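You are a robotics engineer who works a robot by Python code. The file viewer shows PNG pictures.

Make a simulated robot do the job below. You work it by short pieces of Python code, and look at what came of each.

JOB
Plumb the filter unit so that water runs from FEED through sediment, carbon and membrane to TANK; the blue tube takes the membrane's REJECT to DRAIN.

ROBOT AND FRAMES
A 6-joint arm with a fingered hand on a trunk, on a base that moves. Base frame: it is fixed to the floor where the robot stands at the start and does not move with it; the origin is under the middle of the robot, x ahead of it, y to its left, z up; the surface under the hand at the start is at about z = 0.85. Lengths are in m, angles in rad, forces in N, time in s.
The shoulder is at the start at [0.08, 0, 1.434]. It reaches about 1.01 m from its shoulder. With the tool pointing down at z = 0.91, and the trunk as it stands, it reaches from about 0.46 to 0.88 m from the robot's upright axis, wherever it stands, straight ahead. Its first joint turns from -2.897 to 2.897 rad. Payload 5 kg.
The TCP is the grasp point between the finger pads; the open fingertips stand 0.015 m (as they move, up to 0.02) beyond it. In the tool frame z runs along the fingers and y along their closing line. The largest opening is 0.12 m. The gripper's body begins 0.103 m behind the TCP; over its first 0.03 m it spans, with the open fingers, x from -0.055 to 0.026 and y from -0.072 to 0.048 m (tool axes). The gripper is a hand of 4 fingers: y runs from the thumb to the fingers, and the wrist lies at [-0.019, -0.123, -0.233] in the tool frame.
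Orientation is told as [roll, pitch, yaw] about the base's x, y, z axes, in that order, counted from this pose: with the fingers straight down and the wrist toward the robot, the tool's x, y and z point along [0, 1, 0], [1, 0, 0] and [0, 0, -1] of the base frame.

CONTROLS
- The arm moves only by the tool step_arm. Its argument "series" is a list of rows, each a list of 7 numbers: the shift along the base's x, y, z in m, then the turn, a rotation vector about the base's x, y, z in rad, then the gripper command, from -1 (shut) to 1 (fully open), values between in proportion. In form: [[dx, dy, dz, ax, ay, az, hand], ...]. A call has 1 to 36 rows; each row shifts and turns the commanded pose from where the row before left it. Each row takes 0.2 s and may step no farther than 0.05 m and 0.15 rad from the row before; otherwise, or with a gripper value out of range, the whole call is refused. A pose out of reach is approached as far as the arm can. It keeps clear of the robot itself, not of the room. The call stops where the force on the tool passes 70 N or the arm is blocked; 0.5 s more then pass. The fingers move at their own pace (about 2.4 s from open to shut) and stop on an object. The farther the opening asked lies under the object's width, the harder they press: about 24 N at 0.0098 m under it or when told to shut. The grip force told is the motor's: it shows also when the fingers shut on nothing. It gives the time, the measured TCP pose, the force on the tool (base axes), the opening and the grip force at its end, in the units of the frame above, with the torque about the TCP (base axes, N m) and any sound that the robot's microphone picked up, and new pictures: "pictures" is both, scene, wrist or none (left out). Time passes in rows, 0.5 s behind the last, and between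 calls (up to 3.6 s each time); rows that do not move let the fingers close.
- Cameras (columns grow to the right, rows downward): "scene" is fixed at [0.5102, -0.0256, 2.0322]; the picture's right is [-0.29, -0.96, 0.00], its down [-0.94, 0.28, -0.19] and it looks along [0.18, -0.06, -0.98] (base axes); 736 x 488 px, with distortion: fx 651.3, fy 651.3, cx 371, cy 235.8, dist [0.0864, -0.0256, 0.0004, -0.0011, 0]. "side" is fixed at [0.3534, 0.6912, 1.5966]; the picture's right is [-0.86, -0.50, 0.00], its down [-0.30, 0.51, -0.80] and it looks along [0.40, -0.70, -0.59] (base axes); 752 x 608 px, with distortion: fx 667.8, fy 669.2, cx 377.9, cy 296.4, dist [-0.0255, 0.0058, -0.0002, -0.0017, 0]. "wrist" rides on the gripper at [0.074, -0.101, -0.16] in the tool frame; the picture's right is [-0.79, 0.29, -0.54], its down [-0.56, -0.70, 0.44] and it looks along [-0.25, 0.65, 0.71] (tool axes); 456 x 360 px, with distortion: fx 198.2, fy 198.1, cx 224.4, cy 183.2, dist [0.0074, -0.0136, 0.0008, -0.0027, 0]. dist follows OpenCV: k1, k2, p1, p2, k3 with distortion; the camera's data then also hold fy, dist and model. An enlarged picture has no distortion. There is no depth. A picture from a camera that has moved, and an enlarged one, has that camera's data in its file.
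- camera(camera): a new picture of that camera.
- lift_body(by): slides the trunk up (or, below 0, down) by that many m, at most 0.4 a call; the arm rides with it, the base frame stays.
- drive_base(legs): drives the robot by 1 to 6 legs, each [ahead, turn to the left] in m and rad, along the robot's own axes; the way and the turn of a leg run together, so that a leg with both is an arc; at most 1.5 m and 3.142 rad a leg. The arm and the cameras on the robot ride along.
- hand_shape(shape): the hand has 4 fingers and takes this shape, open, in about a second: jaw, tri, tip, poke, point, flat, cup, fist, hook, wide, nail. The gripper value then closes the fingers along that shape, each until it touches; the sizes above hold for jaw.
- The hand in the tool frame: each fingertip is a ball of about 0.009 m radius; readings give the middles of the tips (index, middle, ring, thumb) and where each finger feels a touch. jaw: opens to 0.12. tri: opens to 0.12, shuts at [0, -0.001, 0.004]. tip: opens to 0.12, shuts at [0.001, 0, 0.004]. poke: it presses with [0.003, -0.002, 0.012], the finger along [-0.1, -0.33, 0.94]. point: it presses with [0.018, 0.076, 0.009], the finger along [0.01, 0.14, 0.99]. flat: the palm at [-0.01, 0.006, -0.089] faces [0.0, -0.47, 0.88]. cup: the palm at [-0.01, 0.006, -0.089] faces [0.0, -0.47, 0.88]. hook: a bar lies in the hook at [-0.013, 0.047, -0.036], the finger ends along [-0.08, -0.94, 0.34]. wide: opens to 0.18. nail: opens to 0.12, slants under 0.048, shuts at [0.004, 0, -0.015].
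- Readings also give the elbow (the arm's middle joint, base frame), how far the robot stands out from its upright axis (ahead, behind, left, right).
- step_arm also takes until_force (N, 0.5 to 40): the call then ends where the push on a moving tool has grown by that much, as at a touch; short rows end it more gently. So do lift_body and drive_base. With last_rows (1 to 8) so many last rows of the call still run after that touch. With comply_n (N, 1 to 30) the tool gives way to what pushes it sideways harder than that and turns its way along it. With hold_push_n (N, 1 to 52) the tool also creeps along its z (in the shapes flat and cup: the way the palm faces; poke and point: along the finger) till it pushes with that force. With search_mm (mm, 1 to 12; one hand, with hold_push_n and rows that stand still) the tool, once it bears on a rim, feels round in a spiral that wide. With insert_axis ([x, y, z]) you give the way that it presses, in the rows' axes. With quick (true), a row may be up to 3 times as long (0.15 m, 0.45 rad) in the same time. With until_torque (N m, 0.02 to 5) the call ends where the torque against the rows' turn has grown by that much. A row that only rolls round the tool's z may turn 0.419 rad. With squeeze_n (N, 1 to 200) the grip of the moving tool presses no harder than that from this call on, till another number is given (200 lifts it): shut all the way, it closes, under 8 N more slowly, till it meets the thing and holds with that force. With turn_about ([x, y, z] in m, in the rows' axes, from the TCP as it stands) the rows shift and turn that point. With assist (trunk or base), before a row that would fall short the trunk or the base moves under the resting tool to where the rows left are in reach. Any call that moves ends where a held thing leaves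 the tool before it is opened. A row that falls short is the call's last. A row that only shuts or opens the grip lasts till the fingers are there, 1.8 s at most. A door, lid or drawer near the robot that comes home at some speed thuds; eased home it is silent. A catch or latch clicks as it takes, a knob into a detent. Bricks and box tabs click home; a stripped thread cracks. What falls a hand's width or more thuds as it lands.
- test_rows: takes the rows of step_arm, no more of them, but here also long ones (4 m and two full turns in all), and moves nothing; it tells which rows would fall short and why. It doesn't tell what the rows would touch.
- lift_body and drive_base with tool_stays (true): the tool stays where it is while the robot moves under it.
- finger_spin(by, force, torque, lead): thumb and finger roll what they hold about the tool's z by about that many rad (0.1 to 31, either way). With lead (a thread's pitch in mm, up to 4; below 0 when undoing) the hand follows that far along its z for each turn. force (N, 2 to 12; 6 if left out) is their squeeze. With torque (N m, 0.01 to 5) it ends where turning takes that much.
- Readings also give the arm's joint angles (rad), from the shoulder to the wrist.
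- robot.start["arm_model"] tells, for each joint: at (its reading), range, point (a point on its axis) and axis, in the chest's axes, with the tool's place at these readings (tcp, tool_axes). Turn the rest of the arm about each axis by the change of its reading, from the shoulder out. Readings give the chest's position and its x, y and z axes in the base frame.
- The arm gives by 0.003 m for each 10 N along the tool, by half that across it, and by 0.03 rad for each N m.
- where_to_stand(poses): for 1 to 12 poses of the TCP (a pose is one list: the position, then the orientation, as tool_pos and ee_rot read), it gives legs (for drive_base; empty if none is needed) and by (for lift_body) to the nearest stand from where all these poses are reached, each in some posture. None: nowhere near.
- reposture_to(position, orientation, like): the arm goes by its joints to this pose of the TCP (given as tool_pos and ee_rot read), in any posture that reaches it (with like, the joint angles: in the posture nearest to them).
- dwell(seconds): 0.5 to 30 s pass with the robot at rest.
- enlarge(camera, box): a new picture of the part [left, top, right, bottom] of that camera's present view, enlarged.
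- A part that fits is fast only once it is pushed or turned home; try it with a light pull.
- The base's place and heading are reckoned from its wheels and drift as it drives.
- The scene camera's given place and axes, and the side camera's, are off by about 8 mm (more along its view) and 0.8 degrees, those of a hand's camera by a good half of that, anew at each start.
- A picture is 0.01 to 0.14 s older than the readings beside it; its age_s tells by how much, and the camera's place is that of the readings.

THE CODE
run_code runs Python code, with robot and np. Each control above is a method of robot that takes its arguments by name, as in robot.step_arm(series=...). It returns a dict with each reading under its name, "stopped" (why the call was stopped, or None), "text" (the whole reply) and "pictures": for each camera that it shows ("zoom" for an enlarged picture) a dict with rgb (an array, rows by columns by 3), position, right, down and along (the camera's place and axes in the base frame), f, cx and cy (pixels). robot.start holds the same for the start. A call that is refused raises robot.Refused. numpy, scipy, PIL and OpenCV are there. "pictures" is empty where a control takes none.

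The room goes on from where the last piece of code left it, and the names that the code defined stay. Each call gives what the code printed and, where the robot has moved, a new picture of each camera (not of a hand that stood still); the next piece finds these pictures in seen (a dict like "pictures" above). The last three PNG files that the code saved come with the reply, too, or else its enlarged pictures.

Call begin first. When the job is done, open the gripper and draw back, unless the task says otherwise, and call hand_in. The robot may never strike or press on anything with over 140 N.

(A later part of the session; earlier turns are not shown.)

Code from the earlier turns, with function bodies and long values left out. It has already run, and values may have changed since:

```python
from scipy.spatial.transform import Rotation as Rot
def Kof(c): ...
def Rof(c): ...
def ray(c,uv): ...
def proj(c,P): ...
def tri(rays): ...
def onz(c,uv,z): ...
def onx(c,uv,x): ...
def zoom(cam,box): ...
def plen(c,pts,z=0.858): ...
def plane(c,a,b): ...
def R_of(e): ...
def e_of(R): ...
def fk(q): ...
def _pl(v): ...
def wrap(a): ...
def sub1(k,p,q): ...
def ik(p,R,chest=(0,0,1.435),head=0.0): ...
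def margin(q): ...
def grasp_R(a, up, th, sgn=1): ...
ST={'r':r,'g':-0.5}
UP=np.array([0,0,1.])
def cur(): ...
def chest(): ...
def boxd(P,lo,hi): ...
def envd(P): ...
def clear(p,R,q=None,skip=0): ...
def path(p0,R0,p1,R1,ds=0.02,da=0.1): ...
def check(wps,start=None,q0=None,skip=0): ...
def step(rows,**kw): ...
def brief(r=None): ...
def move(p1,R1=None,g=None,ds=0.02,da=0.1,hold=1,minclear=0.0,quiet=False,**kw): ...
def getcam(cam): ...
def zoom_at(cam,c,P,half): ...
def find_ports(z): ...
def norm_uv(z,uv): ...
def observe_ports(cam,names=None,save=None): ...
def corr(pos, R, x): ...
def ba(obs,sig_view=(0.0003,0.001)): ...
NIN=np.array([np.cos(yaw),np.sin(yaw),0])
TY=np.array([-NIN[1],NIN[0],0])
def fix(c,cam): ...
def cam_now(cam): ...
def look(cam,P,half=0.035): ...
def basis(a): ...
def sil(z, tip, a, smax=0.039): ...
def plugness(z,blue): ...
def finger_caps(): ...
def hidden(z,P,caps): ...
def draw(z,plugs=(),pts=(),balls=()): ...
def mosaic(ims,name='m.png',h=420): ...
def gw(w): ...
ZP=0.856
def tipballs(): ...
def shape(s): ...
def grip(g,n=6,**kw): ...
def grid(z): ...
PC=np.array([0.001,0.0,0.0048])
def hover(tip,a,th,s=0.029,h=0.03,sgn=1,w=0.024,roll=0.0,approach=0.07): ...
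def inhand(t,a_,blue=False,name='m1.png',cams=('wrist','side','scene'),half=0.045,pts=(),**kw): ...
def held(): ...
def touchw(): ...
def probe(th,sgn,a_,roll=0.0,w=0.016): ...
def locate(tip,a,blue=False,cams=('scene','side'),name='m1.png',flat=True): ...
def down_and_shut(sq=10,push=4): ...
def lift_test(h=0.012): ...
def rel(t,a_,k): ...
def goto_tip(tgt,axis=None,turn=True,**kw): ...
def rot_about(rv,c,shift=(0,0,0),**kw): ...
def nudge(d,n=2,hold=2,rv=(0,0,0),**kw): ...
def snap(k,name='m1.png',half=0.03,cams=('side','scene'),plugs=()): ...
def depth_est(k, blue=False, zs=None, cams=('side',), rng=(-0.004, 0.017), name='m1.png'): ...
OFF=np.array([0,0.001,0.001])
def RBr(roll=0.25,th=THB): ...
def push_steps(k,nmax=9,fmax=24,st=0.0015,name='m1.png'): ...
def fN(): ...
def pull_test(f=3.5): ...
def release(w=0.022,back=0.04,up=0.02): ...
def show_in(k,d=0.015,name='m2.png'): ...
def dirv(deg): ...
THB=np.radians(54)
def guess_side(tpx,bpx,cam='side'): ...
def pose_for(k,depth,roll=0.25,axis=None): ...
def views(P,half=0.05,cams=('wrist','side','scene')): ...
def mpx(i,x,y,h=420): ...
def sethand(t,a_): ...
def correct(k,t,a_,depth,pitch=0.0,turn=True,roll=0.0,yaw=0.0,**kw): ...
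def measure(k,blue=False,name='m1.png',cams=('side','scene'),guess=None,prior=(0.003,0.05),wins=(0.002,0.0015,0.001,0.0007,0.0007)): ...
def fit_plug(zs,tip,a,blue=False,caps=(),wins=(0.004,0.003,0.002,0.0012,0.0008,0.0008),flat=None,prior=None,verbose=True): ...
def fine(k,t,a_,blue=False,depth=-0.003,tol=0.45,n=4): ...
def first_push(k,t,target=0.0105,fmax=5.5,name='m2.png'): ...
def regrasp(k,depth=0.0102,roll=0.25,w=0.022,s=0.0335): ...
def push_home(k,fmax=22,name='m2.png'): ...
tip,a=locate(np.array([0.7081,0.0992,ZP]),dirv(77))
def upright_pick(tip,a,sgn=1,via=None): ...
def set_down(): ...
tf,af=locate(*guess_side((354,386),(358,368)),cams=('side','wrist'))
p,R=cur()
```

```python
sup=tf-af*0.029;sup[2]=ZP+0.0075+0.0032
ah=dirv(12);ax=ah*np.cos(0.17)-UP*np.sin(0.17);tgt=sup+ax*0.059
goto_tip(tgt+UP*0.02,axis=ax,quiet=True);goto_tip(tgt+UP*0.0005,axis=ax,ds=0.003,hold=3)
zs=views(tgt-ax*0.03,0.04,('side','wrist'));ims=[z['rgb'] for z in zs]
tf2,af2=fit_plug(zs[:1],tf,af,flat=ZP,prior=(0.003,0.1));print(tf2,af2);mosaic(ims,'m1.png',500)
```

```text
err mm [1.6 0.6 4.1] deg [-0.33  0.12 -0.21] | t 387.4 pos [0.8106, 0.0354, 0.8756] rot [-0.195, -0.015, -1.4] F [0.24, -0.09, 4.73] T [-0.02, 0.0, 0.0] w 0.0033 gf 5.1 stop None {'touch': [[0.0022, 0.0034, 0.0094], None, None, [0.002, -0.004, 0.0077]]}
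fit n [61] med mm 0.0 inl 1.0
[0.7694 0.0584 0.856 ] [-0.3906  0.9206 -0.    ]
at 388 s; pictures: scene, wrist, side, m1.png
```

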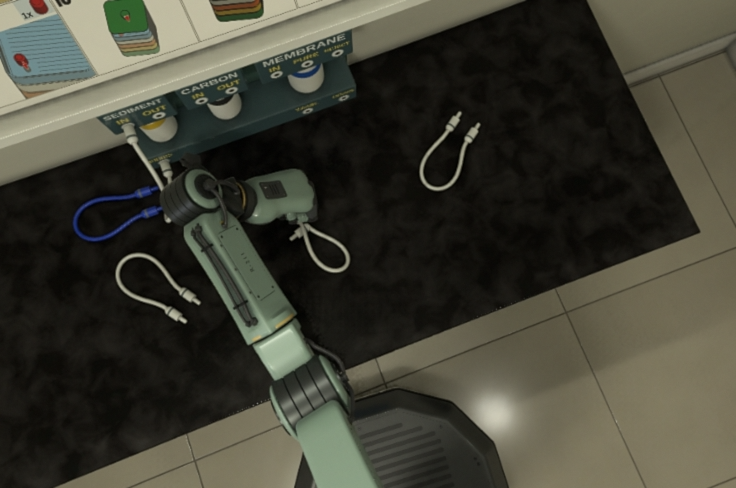

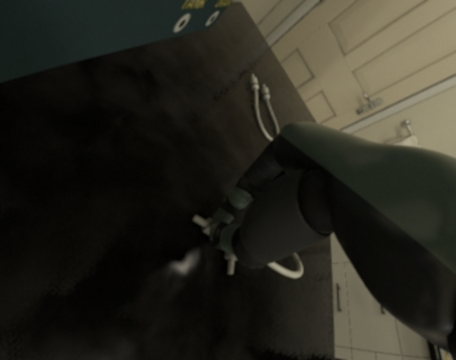

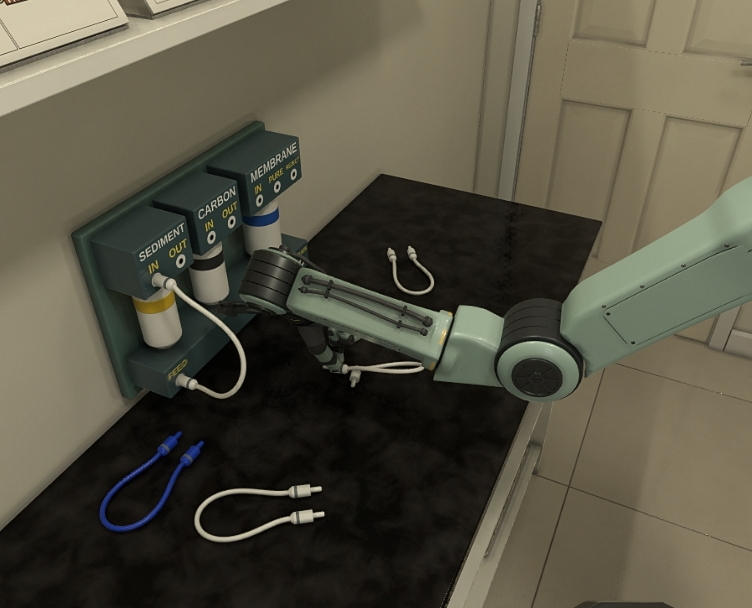

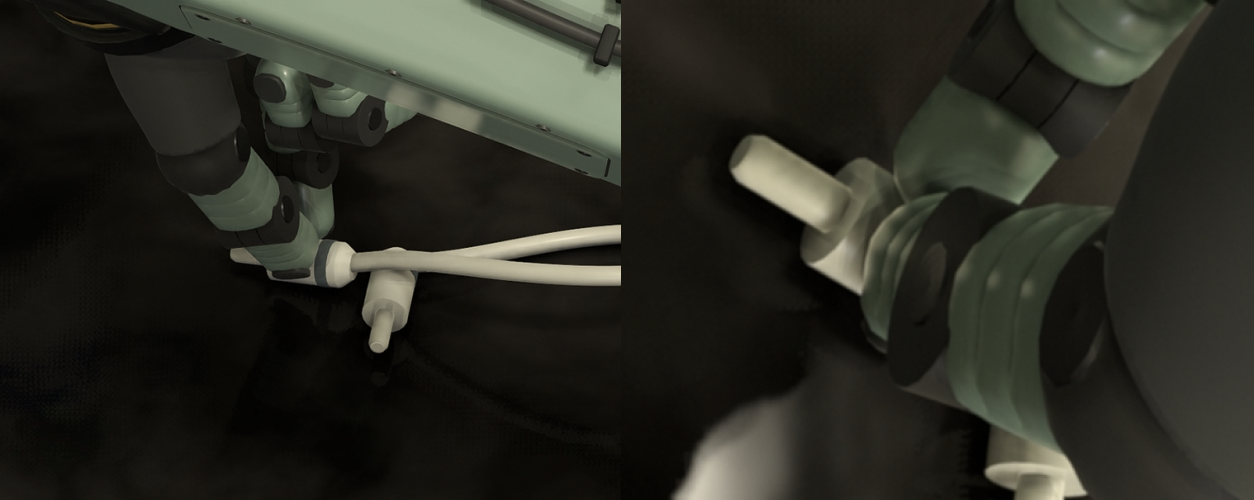

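```python
step([[0,0,0.001,0,0,0,gw(0.026)]]*2+[[0,0,0,0,0,0,gw(0.026)]]*3);p,R=cur();move(p+UP*0.05-NIN*0.02,ds=0.01,quiet=True)
move((0.76,-0.05,0.98),grasp_R(dirv(90),UP,0,1),quiet=True,da=0.12);move((0.79,-0.10,0.98),grasp_R(dirv(-20),UP,0.7,-1),quiet=True,da=0.12)
tip,a=locate(tgt+np.array([0,0,-0.003]),ax,flat=False)
print(np.degrees(np.arcsin(a[2])),tip-a*0.031)
```

```text
Traceback (most recent call last):
  File "code60", line 2, in <module>
    step([[0,0,0.001,0,0,0,gw(0.026)]]*2+[[0,0,0,0,0,0,gw(0.026)]]*3);p,R=cur();move(p+UP*0.05-NIN*0.02,ds=0.01,quiet=True)
                                                                                ~~~~^^^^^^^^^^^^^^^^^^^^^^^^^^^^^^^^^^^^^^^
  File "code8", line 50, in move
    if not ck['ok'] or ck['margin']<-0.02 or ck['clear'][0]<minclear: raise RuntimeError(str(ck))
                                                                      ^^^^^^^^^^^^^^^^^^^^^^^^^^^
RuntimeError: {'ok': True, 'margin': -0.08, 'clear': (0.0279, 'h0/counter'), 'q': array([-0.27,  0.62,  0.  ,  1.35, -0.76, -2.09,  1.25])}
at 389 s; pictures: scene, wrist, side
```

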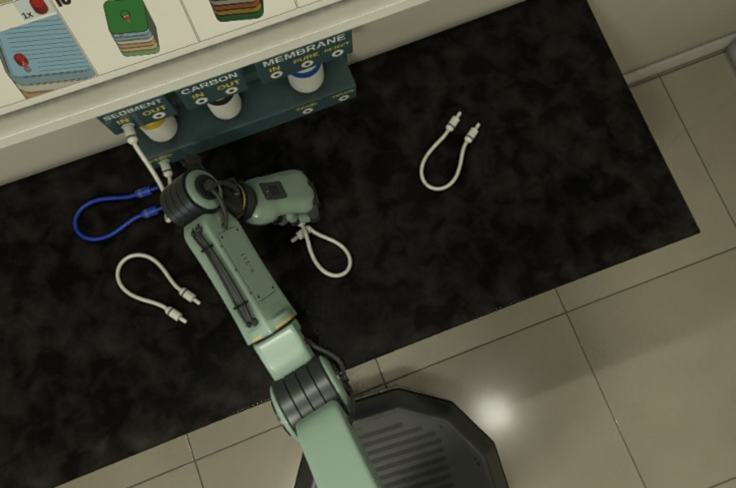

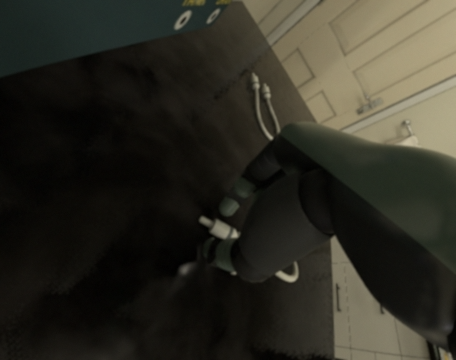

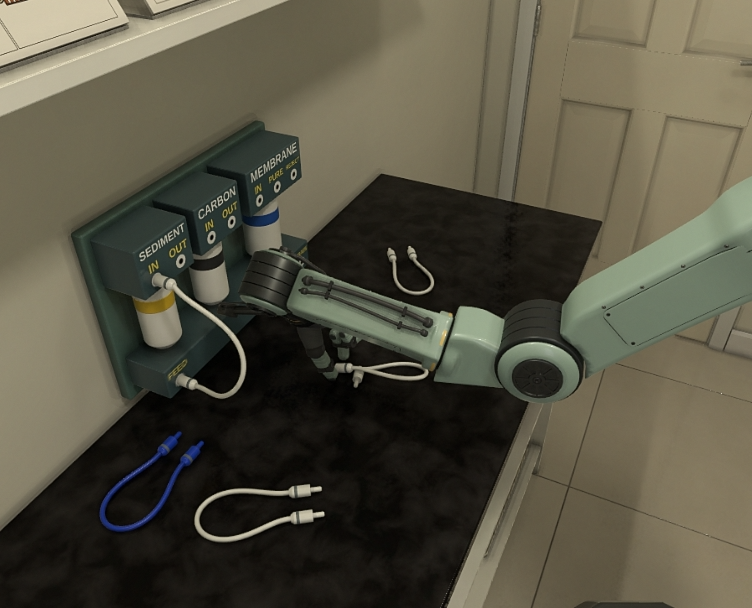

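```python
p,R=cur();move(p+UP*0.04,grasp_R(dirv(10),UP,0.05,1),ds=0.008,da=0.05,quiet=True)
move((0.76,-0.05,0.98),grasp_R(dirv(90),UP,0,1),quiet=True,da=0.12);move((0.79,-0.10,0.98),grasp_R(dirv(-20),UP,0.7,-1),quiet=True,da=0.12)
tip,a=locate(tgt+np.array([0,0,-0.003]),ax,flat=False)
print(np.degrees(np.arcsin(a[2])),tip-a*0.031)
```

```text
fit n [36, 34] med mm 0.06 inl 0.91
plug [0.8334 0.0386 0.8498] [ 0.9449  0.1777 -0.2751] dir 10.7
-15.965031921875182 [0.8041 0.0331 0.8583]
at 397 s; pictures: scene, wrist, side, m1.png
```

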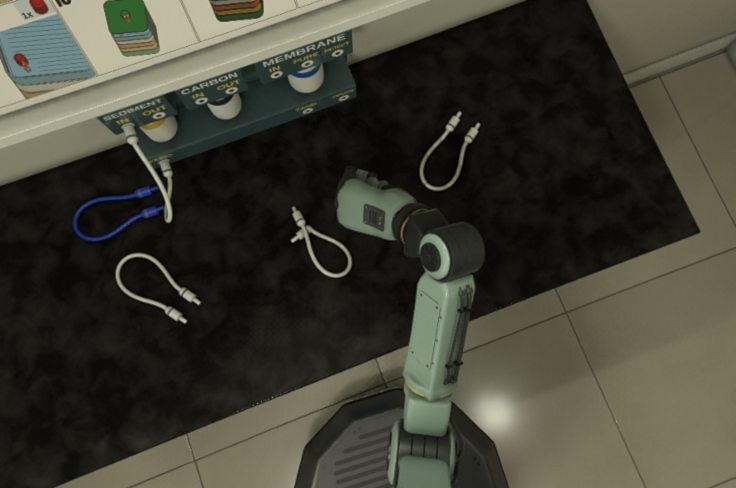

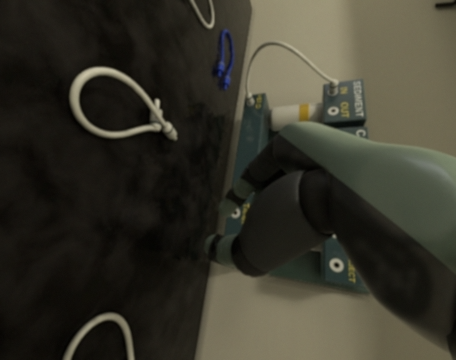

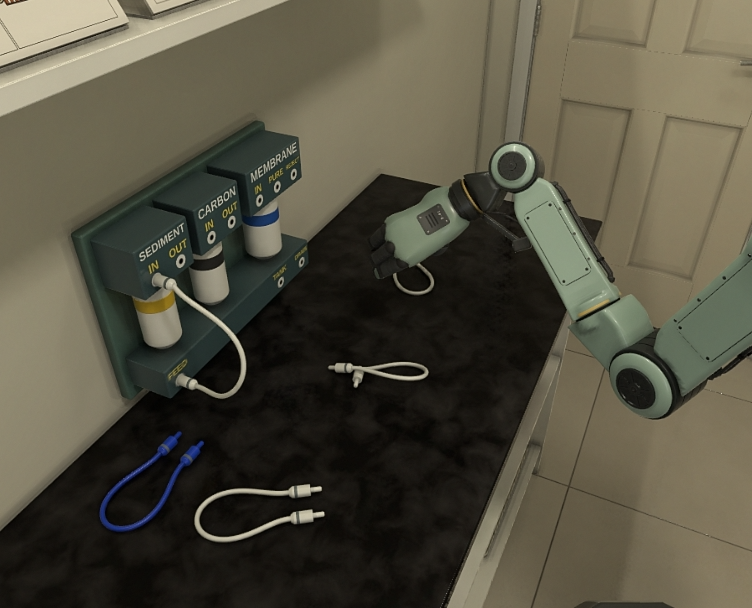

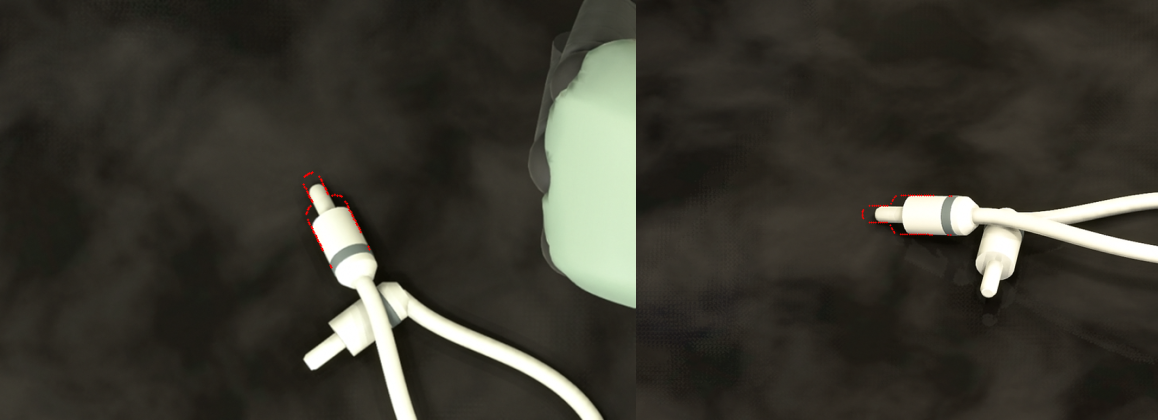

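```python
tip,a=locate(tip-a*0.005,a,flat=False);print(np.degrees(np.arcsin(a[2])),tip-a*0.033)
Rg=grasp_R(a,Rot.from_rotvec(a*0.03).apply(UP),THB,-1);G=tip-a*0.033;pg=G-Rg@PC
move(pg+UP*0.05,Rg,g=gw(0.023),quiet=True);move(pg+UP*0.007,Rg,hold=2,ds=0.01)
r=step([[0,0,-0.0012,0,0,0,ST['g']]]*9,until_force=2);p,R=cur();print('down: pinch',p+R@PC,touchw(),bool(r['stopped']))
r=step([[0,0,0.0005,0,0,0,ST['g']]]+[[0,0,0,0,0,0,-1]]*6,squeeze_n=12);brief()
lift_test(0.02)
t1,a1=inhand(tip+UP*0.02,a,name='m2.png',cams=('side','scene'))
```

```text
fit n [69, 69] med mm 0.12 inl 1.0
plug [0.8283 0.0376 0.8514] [ 0.9457  0.1767 -0.2729] dir 10.6
-15.837041526501705 [0.797  0.0318 0.8604]
err mm [-1.7 -1.4 -0.1] deg [0.18 0.03 0.21] | t 400.1 pos [0.7932, 0.0299, 0.8717] rot [-0.666, -0.032, 1.751] F [0.17, 0.23, -0.2] T [-0.01, 0.01, -0.01] w 0.0211 gf 0.0 stop None {}
down: pinch [0.7955 0.0297 0.8607] [None, None, None, [0.8039, 0.0063, 0.8498]] True
t 404.4 pos [0.7935, 0.0297, 0.8654] rot [-0.667, -0.031, 1.75] F [-0.03, 0.09, 0.43] T [0.0, -0.04, 0.03] w 0.0104 gf 11.7 stop None {'touch': [[0.002, 0.0072, 0.0047], None, None, [0.0001, -0.0077, 0.004]]}
t 407.3 pos [0.795, 0.0284, 0.8863] rot [-0.667, -0.029, 1.751] F [0.27, 0.13, -0.2] T [0.03, 0.0, 0.03] w 0.0097 gf 11.7 stop None {'touch': [[0.0025, 0.0063, 0.0052], None, None, [0.0001, -0.0077, 0.0037]]}
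pinch [0.7971 0.0289 0.8819] [[0.7951, 0.035, 0.8809], None, None, [0.7985, 0.0213, 0.8831]]
fit n [43, 23] med mm 0.01 inl 1.0
tip [0.829  0.0347 0.8721] axis [ 0.9526  0.1567 -0.2609] | tool: s mm 33.9 off mm [0.8 0.5 0.6] tilt 126.7 side -1.4
at 407 s; pictures: scene, wrist, side, m1.png, m2.png
```

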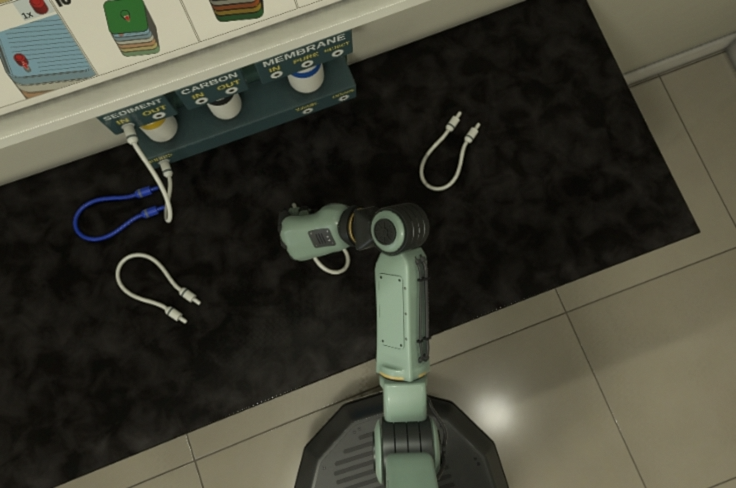

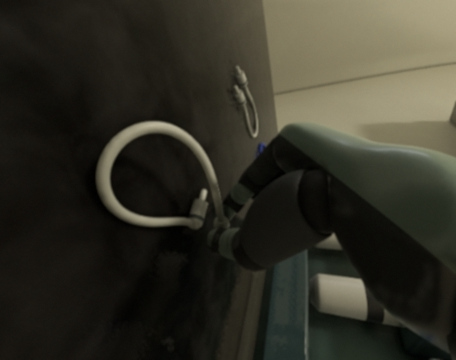

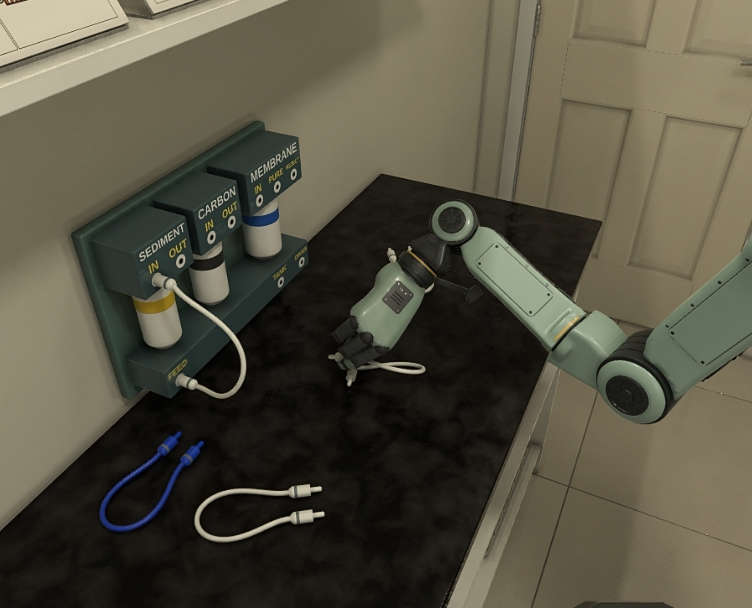

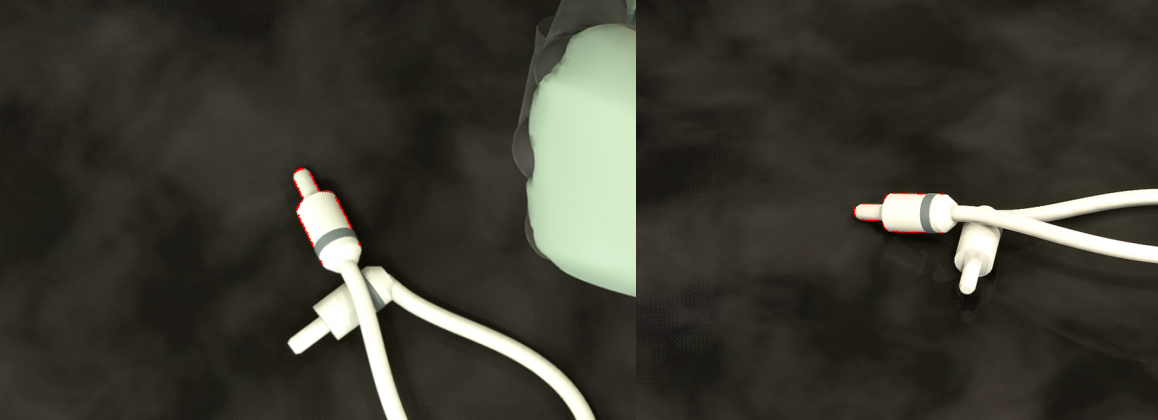

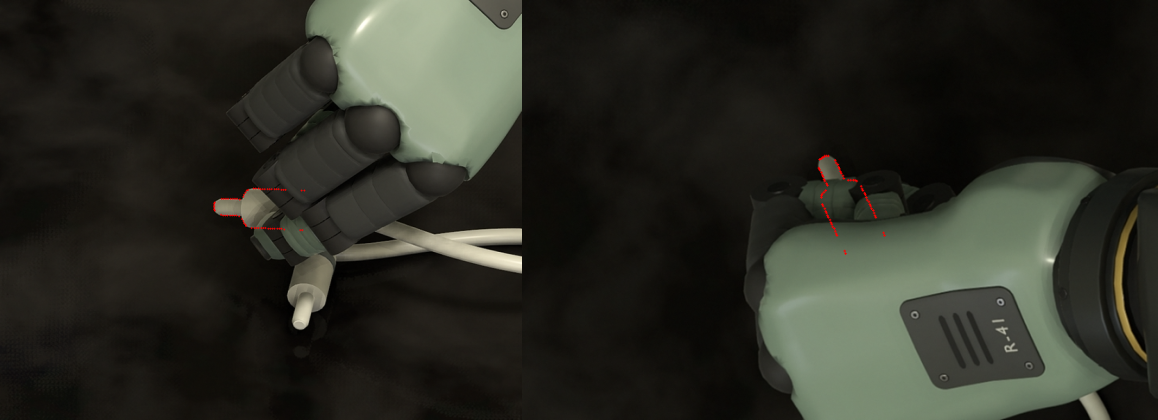

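```python
r=grip(-1,n=3,squeeze_n=200);brief()
k='SO';P2,R2=pose_for(k,-0.014,roll=0.27);p,R=cur()
wps=[(p+UP*0.10+NIN*0.02,R),(P2-NIN*0.02-TY*0.12+UP*0.035,R2),(P2-TY*0.10,R2),(P2,R2)];print(check(wps))
for P_,R_ in wps:
    r=move(P_,R_,ds=0.010,da=0.06,hold=3,quiet=True)
    if r['stopped']: break
brief();t,a_=measure(k,prior=(0.004,0.1),wins=(0.003,0.002,0.0015,0.001,0.0007))
```

```text
t 408.0 pos [0.795, 0.0284, 0.8863] rot [-0.667, -0.029, 1.751] F [-0.1, 0.13, 0.0] T [0.01, -0.01, 0.01] w 0.0087 gf 24.3 stop None {'touch': [[0.0023, 0.0071, 0.0052], None, None, [0.001, -0.0081, 0.0022]]}
{'ok': True, 'margin': 0.25, 'clear': (0.038, 'h1/unit'), 'q': array([ 0.01,  0.53,  0.  ,  1.72,  0.93, -1.32, -1.66])}
t 420.3 pos [0.9065, 0.1748, 1.1025] rot [-0.936, -0.27, 1.679] F [-0.21, 0.28, -0.54] T [-0.02, 0.01, 0.03] w 0.0084 gf 24.2 stop None {'touch': [[0.0025, 0.0069, 0.0056], None, None, [0.0023, -0.0079, 0.0041]]}
fit n [43, 11] med mm 0.03 inl 0.93
{'depth': -13.7, 'left': -2.4, 'up': -1.9, 'yaw': -0.1, 'pitch': -0.5} gf 24.2 w 0.0084
at 422 s; pictures: scene, wrist, side, m1.png
```

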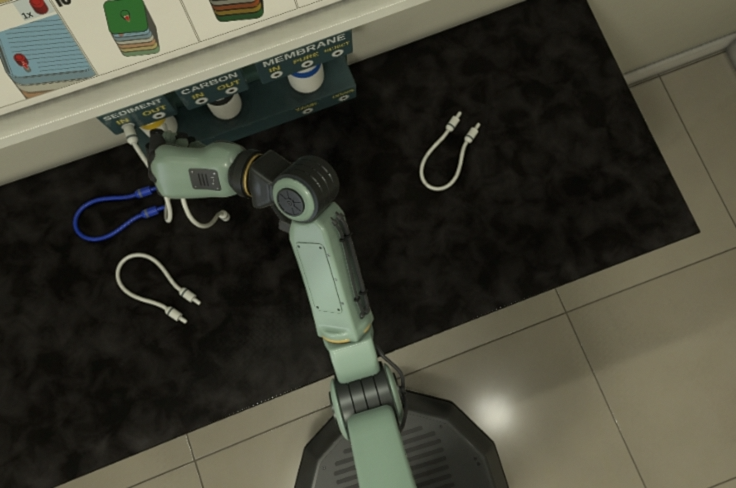

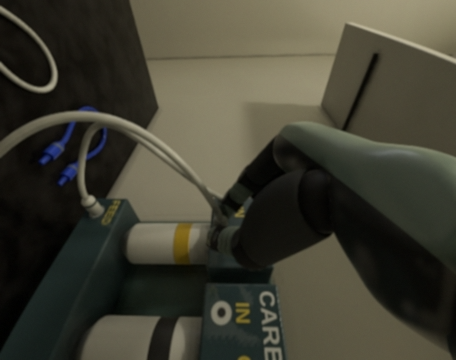

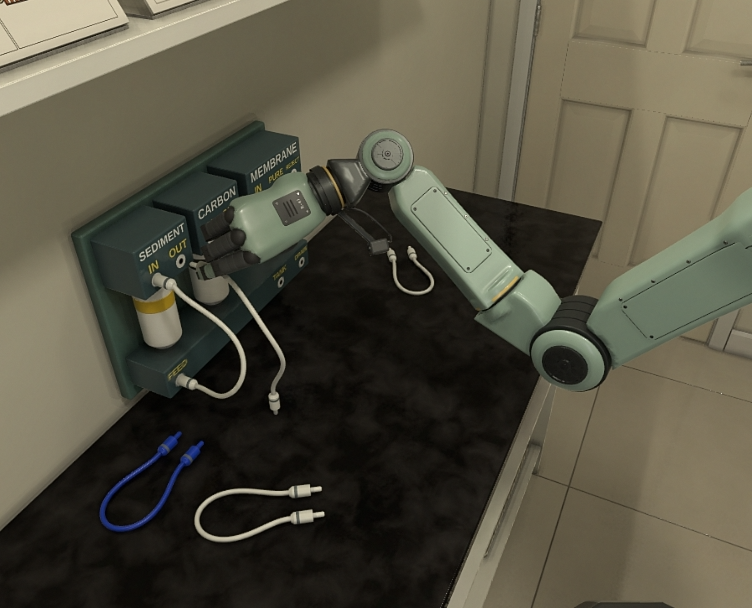

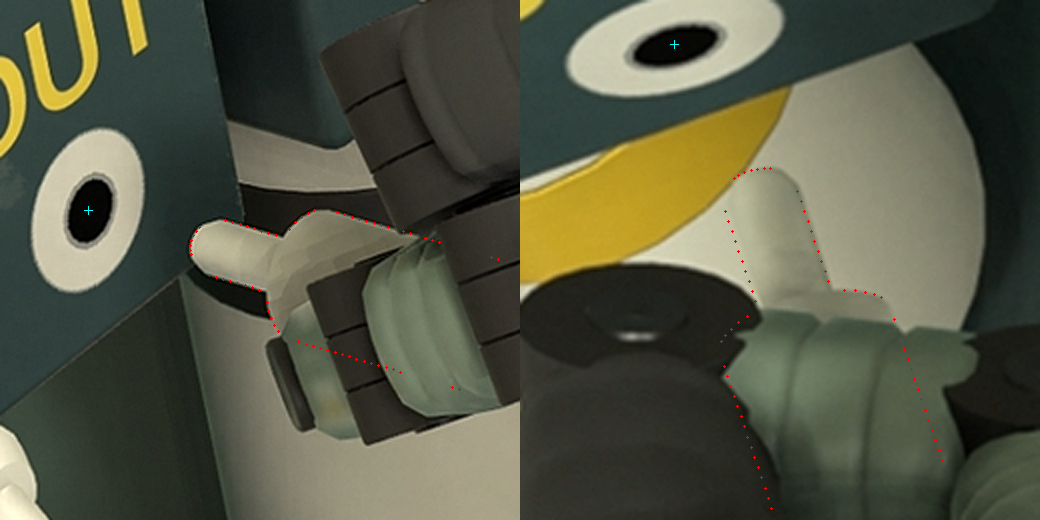

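```python
ok,t,a_=fine(k,t,a_);print(ok)
if ok:
    est=first_push(k,t,name='m2.png')
    if est>0.007: h=push_home(k,name='m3.png');print(h)
```

```text
asked [10.7  2.4  1.9] got [11.4  3.3  1.9] F [-0.01, 0.39, 0.33] gf 24.2  
fit n [45, 27] med mm 0.07 inl 0.92
{'depth': -2.3, 'left': -0.2, 'up': -0.2, 'yaw': -0.5, 'pitch': -0.6} gf 24.2 w 0.0084
True
asked [2. 0. 0.] got [ 1.1 -0.4  0.1] F [-0.18, 0.18, -0.37] gf 24.1  
    est depth -0.3 [[0.0032, 0.0072, 0.0053], None, None, [0.0025, -0.0078, 0.0042]] 
asked [2. 0. 0.] got [2.  1.2 1. ] F [0.18, 0.68, -0.55] gf 23.9  
    est depth 1.7 [[0.0031, 0.0075, 0.0044], None, None, [0.0025, -0.0086, 0.0042]] 
asked [2. 0. 0.] got [ 2.4 -1.5 -0.3] F [-0.68, 0.71, -0.03] gf 23.8  
    est depth 3.4 [[0.0034, 0.0074, 0.0045], None, None, [0.001, -0.0076, 0.0042]] 
asked [2. 0. 0.] got [2.5 1.5 0.4] F [-2.55, 0.25, -0.46] gf 24.3  
    est depth 4.3 [[0.0028, 0.0068, 0.0045], None, None, [0.0012, -0.0084, 0.0043]] 
asked [2. 0. 0.] got [ 0.1 -1.1 -1.2] F [-4.12, -0.36, -0.34] gf 24.4  
    est depth 5.4 [[0.0034, 0.0071, 0.0055], None, None, [0.0023, -0.0075, 0.0042]] 
asked [2. 0. 0.] got [ 4.1 -0.   0.4] F [-2.94, -0.06, -0.12] gf 24.2  
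    est depth 8.1 [[0.0041, 0.0069, 0.005], None, None, [0.0019, -0.0073, 0.0033]] 
asked [2. 0. 0.] got [-1.2  0.4  0.2] F [-4.72, -0.46, 0.5] gf 24.4  
    est depth 9.1 [[0.0027, 0.0065, 0.0054], None, None, [0.0022, -0.0081, 0.0036]] 
asked [2. 0. 0.] got [ 1.5 -0.8 -0.7] F [-7.71, -0.43, -0.26] gf 23.8  
    est depth 9.5 [[0.0029, 0.0065, 0.0051], None, None, [0.0021, -0.0083, 0.0038]] 
asked [ 1.5 -0.   0. ] got [1.  0.7 1.3] F [-8.84, -1.48, -0.66] gf 24.1  
    [[0.0045, 0.0066, 0.0048], None, None, [0.0025, -0.0091, 0.0035]] 0.0078 
asked [ 1.5 -0.   0. ] got [ 0.3  0.1 -1.6] F [-10.77, -1.54, -0.13] gf 23.8  
    [[0.0045, 0.0074, 0.0051], None, None, [0.003, -0.0081, 0.004]] 0.0078 
asked [ 1.5 -0.   0. ] got [0.3 0.1 0.1] F [-12.05, -1.66, -0.98] gf 24.2  
    [[0.0039, 0.0071, 0.005], None, None, [0.0033, -0.0076, 0.0045]] 0.0078 
asked [ 1.5 -0.   0. ] got [ 3.2 -0.3  0.5] F [-11.4, -2.09, -0.96] gf 24.4  
    [[0.0035, 0.007, 0.0048], None, None, [0.0016, -0.0082, 0.0034]] 0.0078 snap
snap
at 439 s; pictures: scene, wrist, side, m1.png, m2.png, m3.png
```

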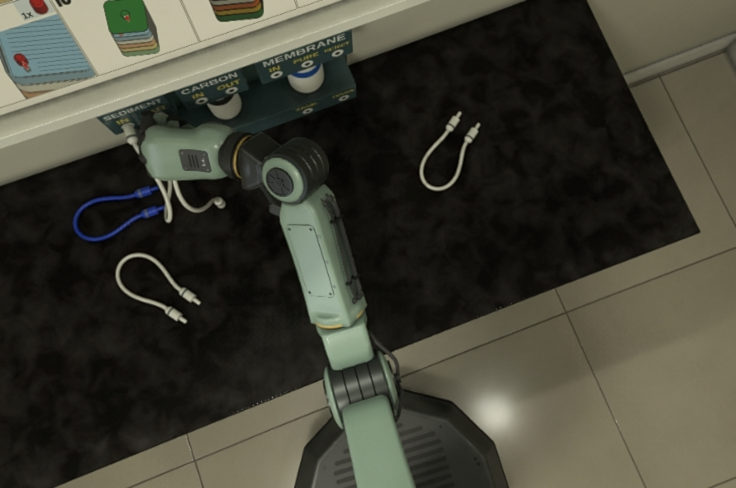

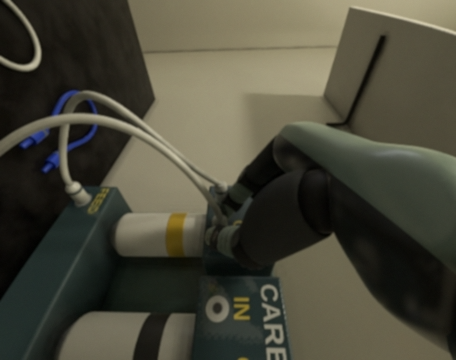

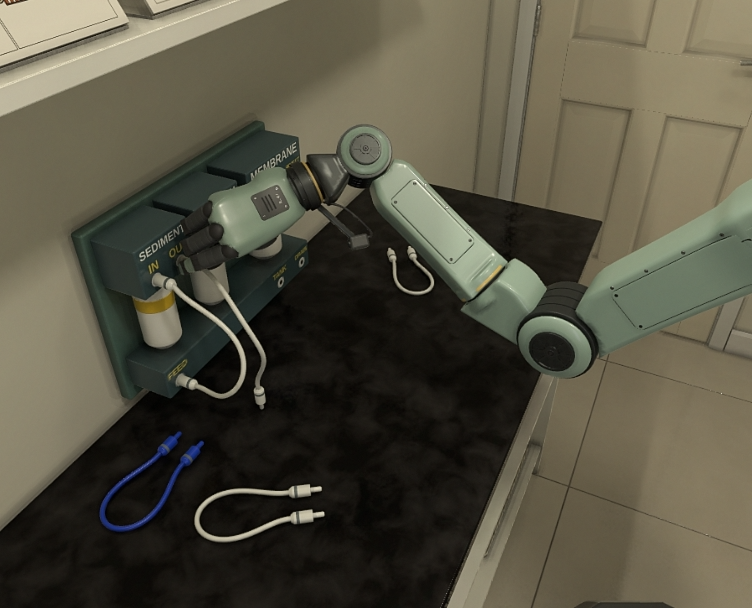

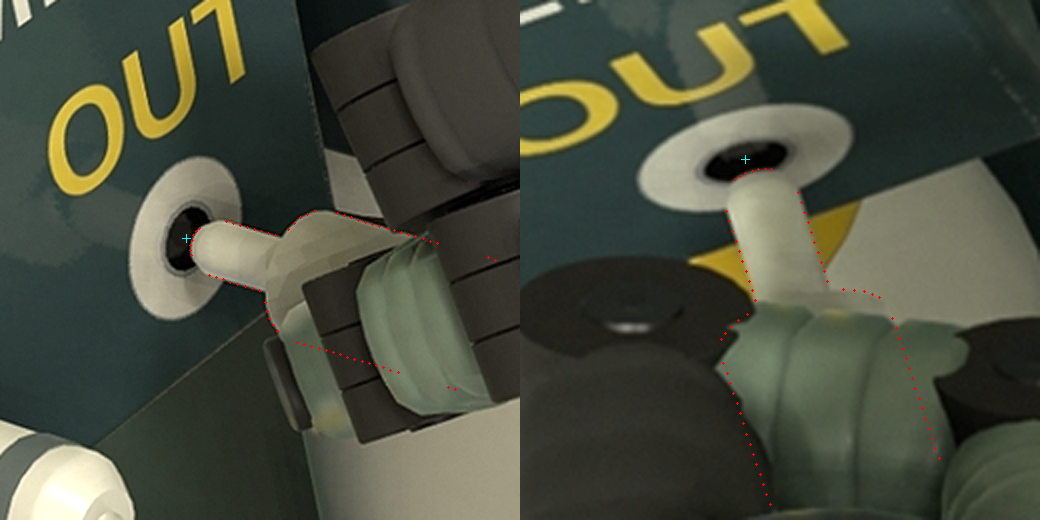

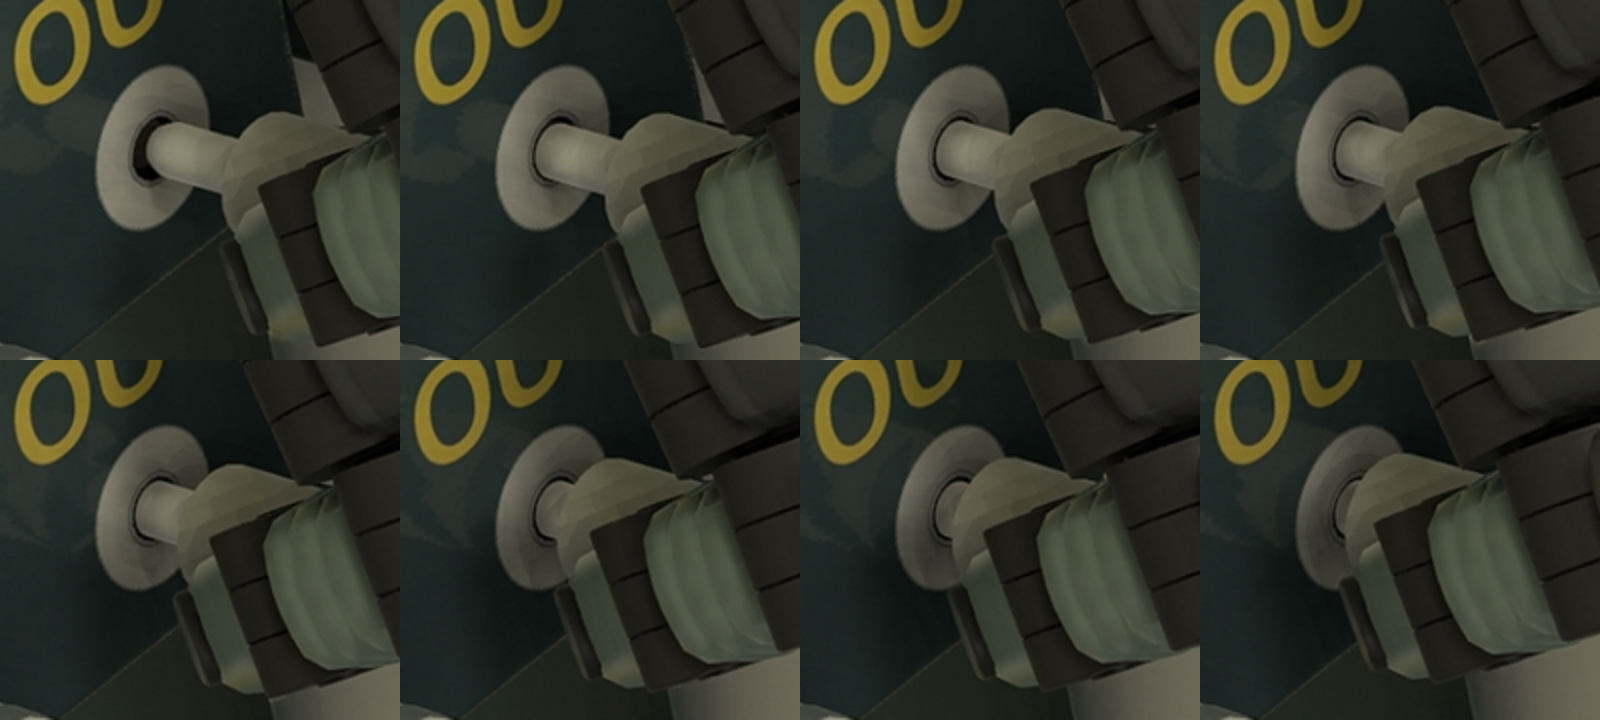

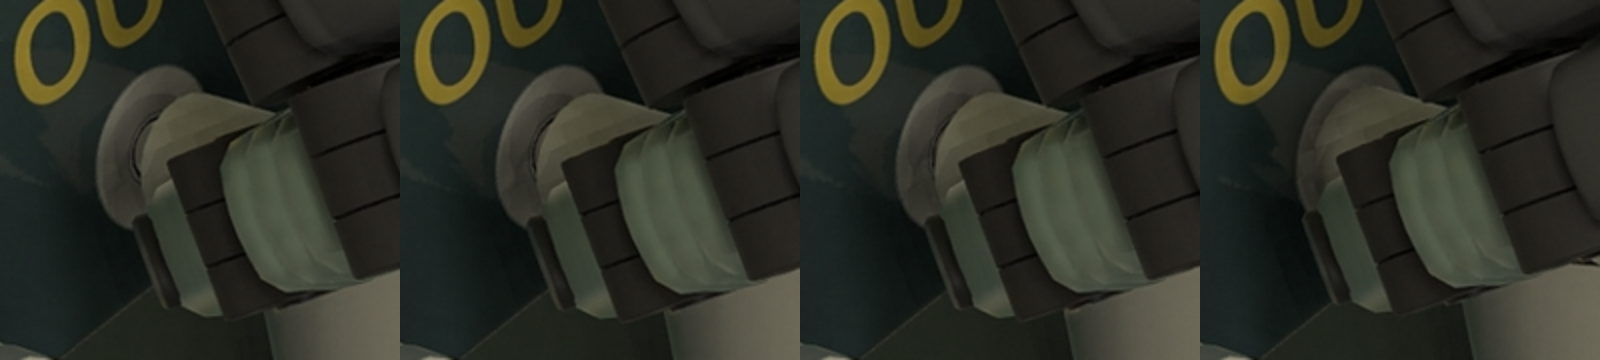

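```python
pull_test();release(w=0.021,back=0.03,up=0.03);p,R=cur();move(p+np.array([-0.06,-0.14,0.0]),quiet=True);show_in('SO')
move((0.82,-0.10,1.03),quiet=True,hold=5)
Dc=cam_now('side');Sc=cam_now('scene')
c,res=tri([ray(Dc,(261,397)),ray(Sc,(220,203))]);print(c,res)
zs=views(c,0.04,('side','scene','wrist'));mosaic([z['rgb'] for z in zs],'m1.png')
```

```text
asked [-4. -0. -0.] got [-0.5 -0.4 -0.3] F [-3.36, -0.76, -0.36] gf 24.0  
asked [-4. -0. -0.] got [-0.1  0.3  0. ] F [3.26, -0.18, -0.45] gf 24.2  
asked [-0.8  0.  -0. ] got [-0.3 -0.2 -0.1] F [5.82, 0.25, -0.55] gf 24.3  
pull 5.8 None
asked [ 3.2 -0.   0. ] got [0.5 0.3 0.3] F [-0.27, -1.94, -1.3] gf 23.6  
t 446.6 pos [0.9097, 0.1738, 1.1511] rot [-0.935, -0.271, 1.67] F [-0.15, -0.14, -0.11] T [-0.02, -0.03, 0.03] w 0.0207 gf 0.0 stop None {}
[0.8671 0.1624 0.8725] [np.float64(0.0007803735737953587), np.float64(0.0007803735737955351)]
at 452 s; pictures: scene, wrist, side, m2.png, m1.png
```

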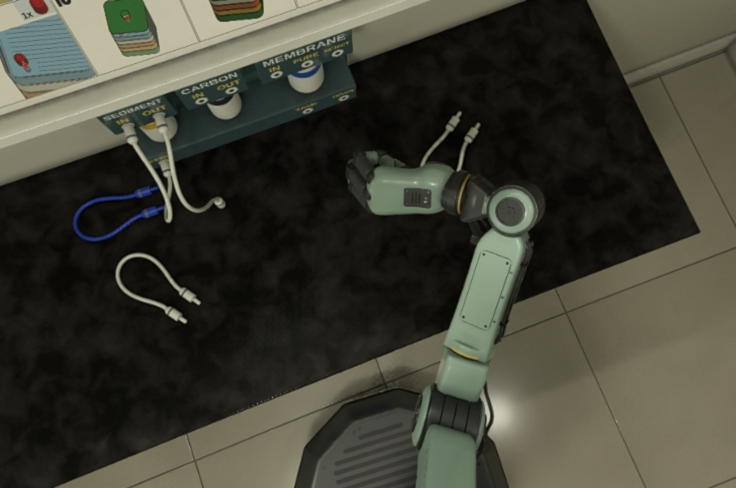

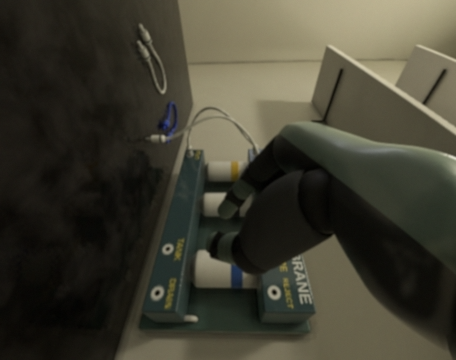

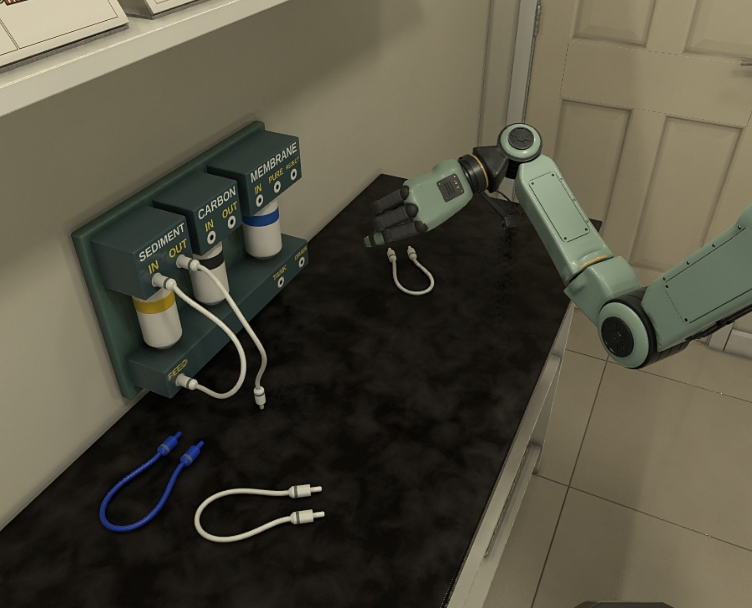

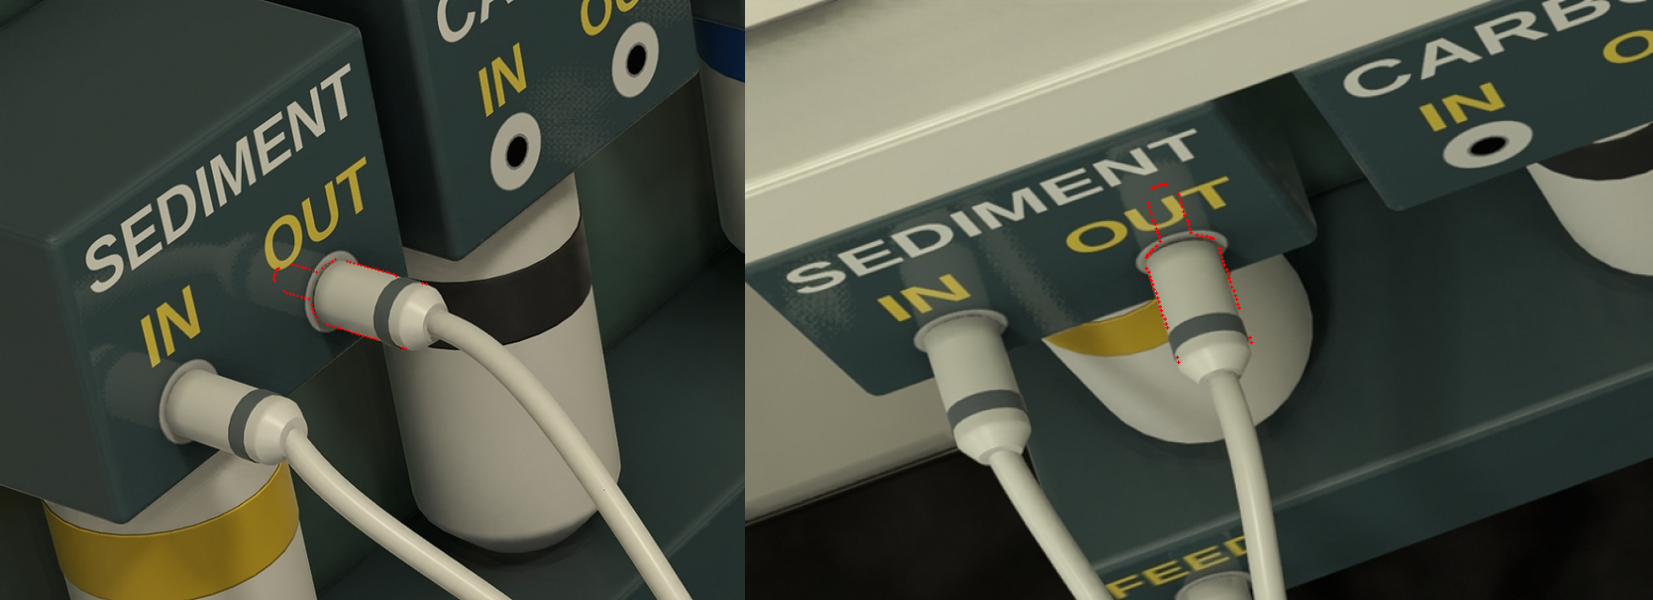

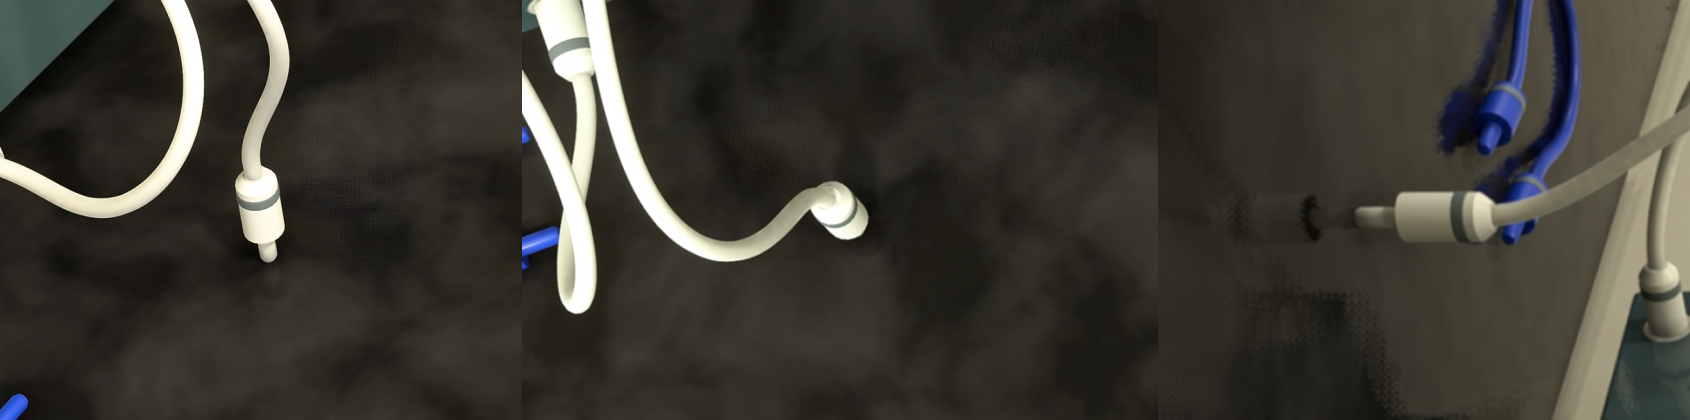

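```python
tp,r1=tri([mpx(0,268,258),mpx(2,1357,215)]);bk,r2=tri([mpx(0,256,177),mpx(1,828,196)]);print(tp,r1,bk,r2)
a=(tp-bk)/np.linalg.norm(tp-bk);tip,a=locate(bk+a*0.043,a,flat=False)
def hang_pose(tip,a,updeg=-90,s=0.032):
    Rg=grasp_R(a,dirv(updeg),THB,-1);return tip-a*s+OFF*[0,0,1]-Rg@PC,Rg
pg,Rg=hang_pose(tip,a,-86)
ST['hand']=(Rg.T@(tip-pg),Rg.T@a)
k='CI';P2,R2=pose_for(k,-0.014,roll=0.27)
out=np.array(dirv(-86))
wps=[(pg+out*0.12+UP*0.06,Rg),(pg+out*0.04+UP*0.01,Rg),(pg,Rg),(pg+UP*0.05+out*0.03-NIN*0.01,Rg),(P2-NIN*0.035-UP*0.03-TY*0.01,R2),(P2,R2)]
for i in range(1,len(wps)+1): print(check(wps[:i]))
```

```text
[0.867  0.1637 0.8494] [np.float64(6.428949174687783e-05), np.float64(6.428949174687859e-05)] [0.8693 0.1625 0.889 ] [np.float64(0.0008347626320130718), np.float64(0.000834762632013197)]
fit n [44, 63] med mm 0.07 inl 0.99
plug [0.8678 0.1624 0.8483] [-0.0161 -0.0125 -0.9998] dir -142.1
{'ok': True, 'margin': 0.39, 'clear': (0.0334, 'h4/unit'), 'q': array([ 0.22,  0.51,  0.  ,  1.45,  0.67, -1.42,  0.02])}
{'ok': True, 'margin': 0.39, 'clear': (0.0316, 'h0/counter'), 'q': array([ 0.08,  0.44,  0.  ,  1.42,  0.61, -1.26,  0.07])}
{'ok': True, 'margin': 0.39, 'clear': (0.0216, 'h0/counter'), 'q': array([ 0.01,  0.42,  0.  ,  1.42,  0.57, -1.2 ,  0.12])}
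{'ok': True, 'margin': 0.39, 'clear': (0.0216, 'h0/counter'), 'q': array([ 0.06,  0.43,  0.  ,  1.55,  0.58, -1.35,  0.15])}
{'ok': True, 'margin': 0.39, 'clear': (0.0216, 'h0/counter'), 'q': array([ 0.16,  0.43,  0.  ,  1.78,  1.02, -1.37, -1.75])}
{'ok': True, 'margin': 0.39, 'clear': (0.0216, 'h0/counter'), 'q': array([ 0.13,  0.54,  0.  ,  1.7 ,  1.  , -1.36, -1.72])}
at 452 s; pictures: m1.png
```

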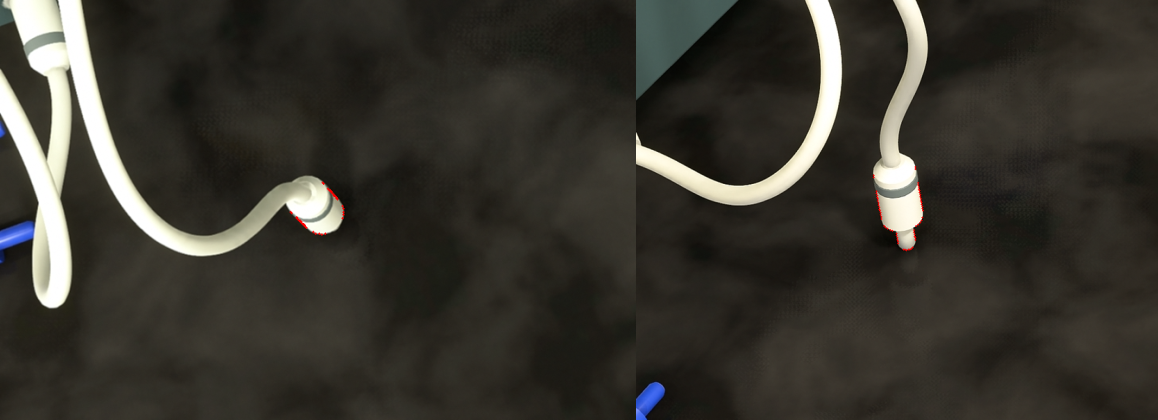

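```python
move(wps[0][0],Rg,g=gw(0.028),quiet=True,da=0.1);move(wps[1][0],Rg,ds=0.012,quiet=True);move(pg,Rg,ds=0.006,hold=3)
zs=views(tip-a*0.03,0.04,('side','scene','wrist'));t2,a2=fit_plug(zs,tip,a,caps=finger_caps(),prior=(0.003,0.1));print(t2,a2)
p,R=cur();print('plug point in tool',R.T@(t2-a2*0.032-p))
mosaic([draw(z,[(t2,a2)],balls=tipballs()) for z in zs],'m1.png')
```

```text
err mm [-0.3  0.1 -1.1] deg [ 0.01 -0.11  0.07] | t 460.2 pos [0.8683, 0.1593, 0.8835] rot [0.617, 0.015, 0.071] F [0.0, 0.22, -0.02] T [0.03, 0.01, 0.02] w 0.0261 gf 0.0 stop None {}
fit n [63, 41, 8] med mm 0.07 inl 0.92
[0.8678 0.1624 0.8483] [-0.017  -0.0091 -0.9998]
plug point in tool [0.0009 0.0003 0.0046]
at 460 s; pictures: scene, wrist, side, m1.png
```

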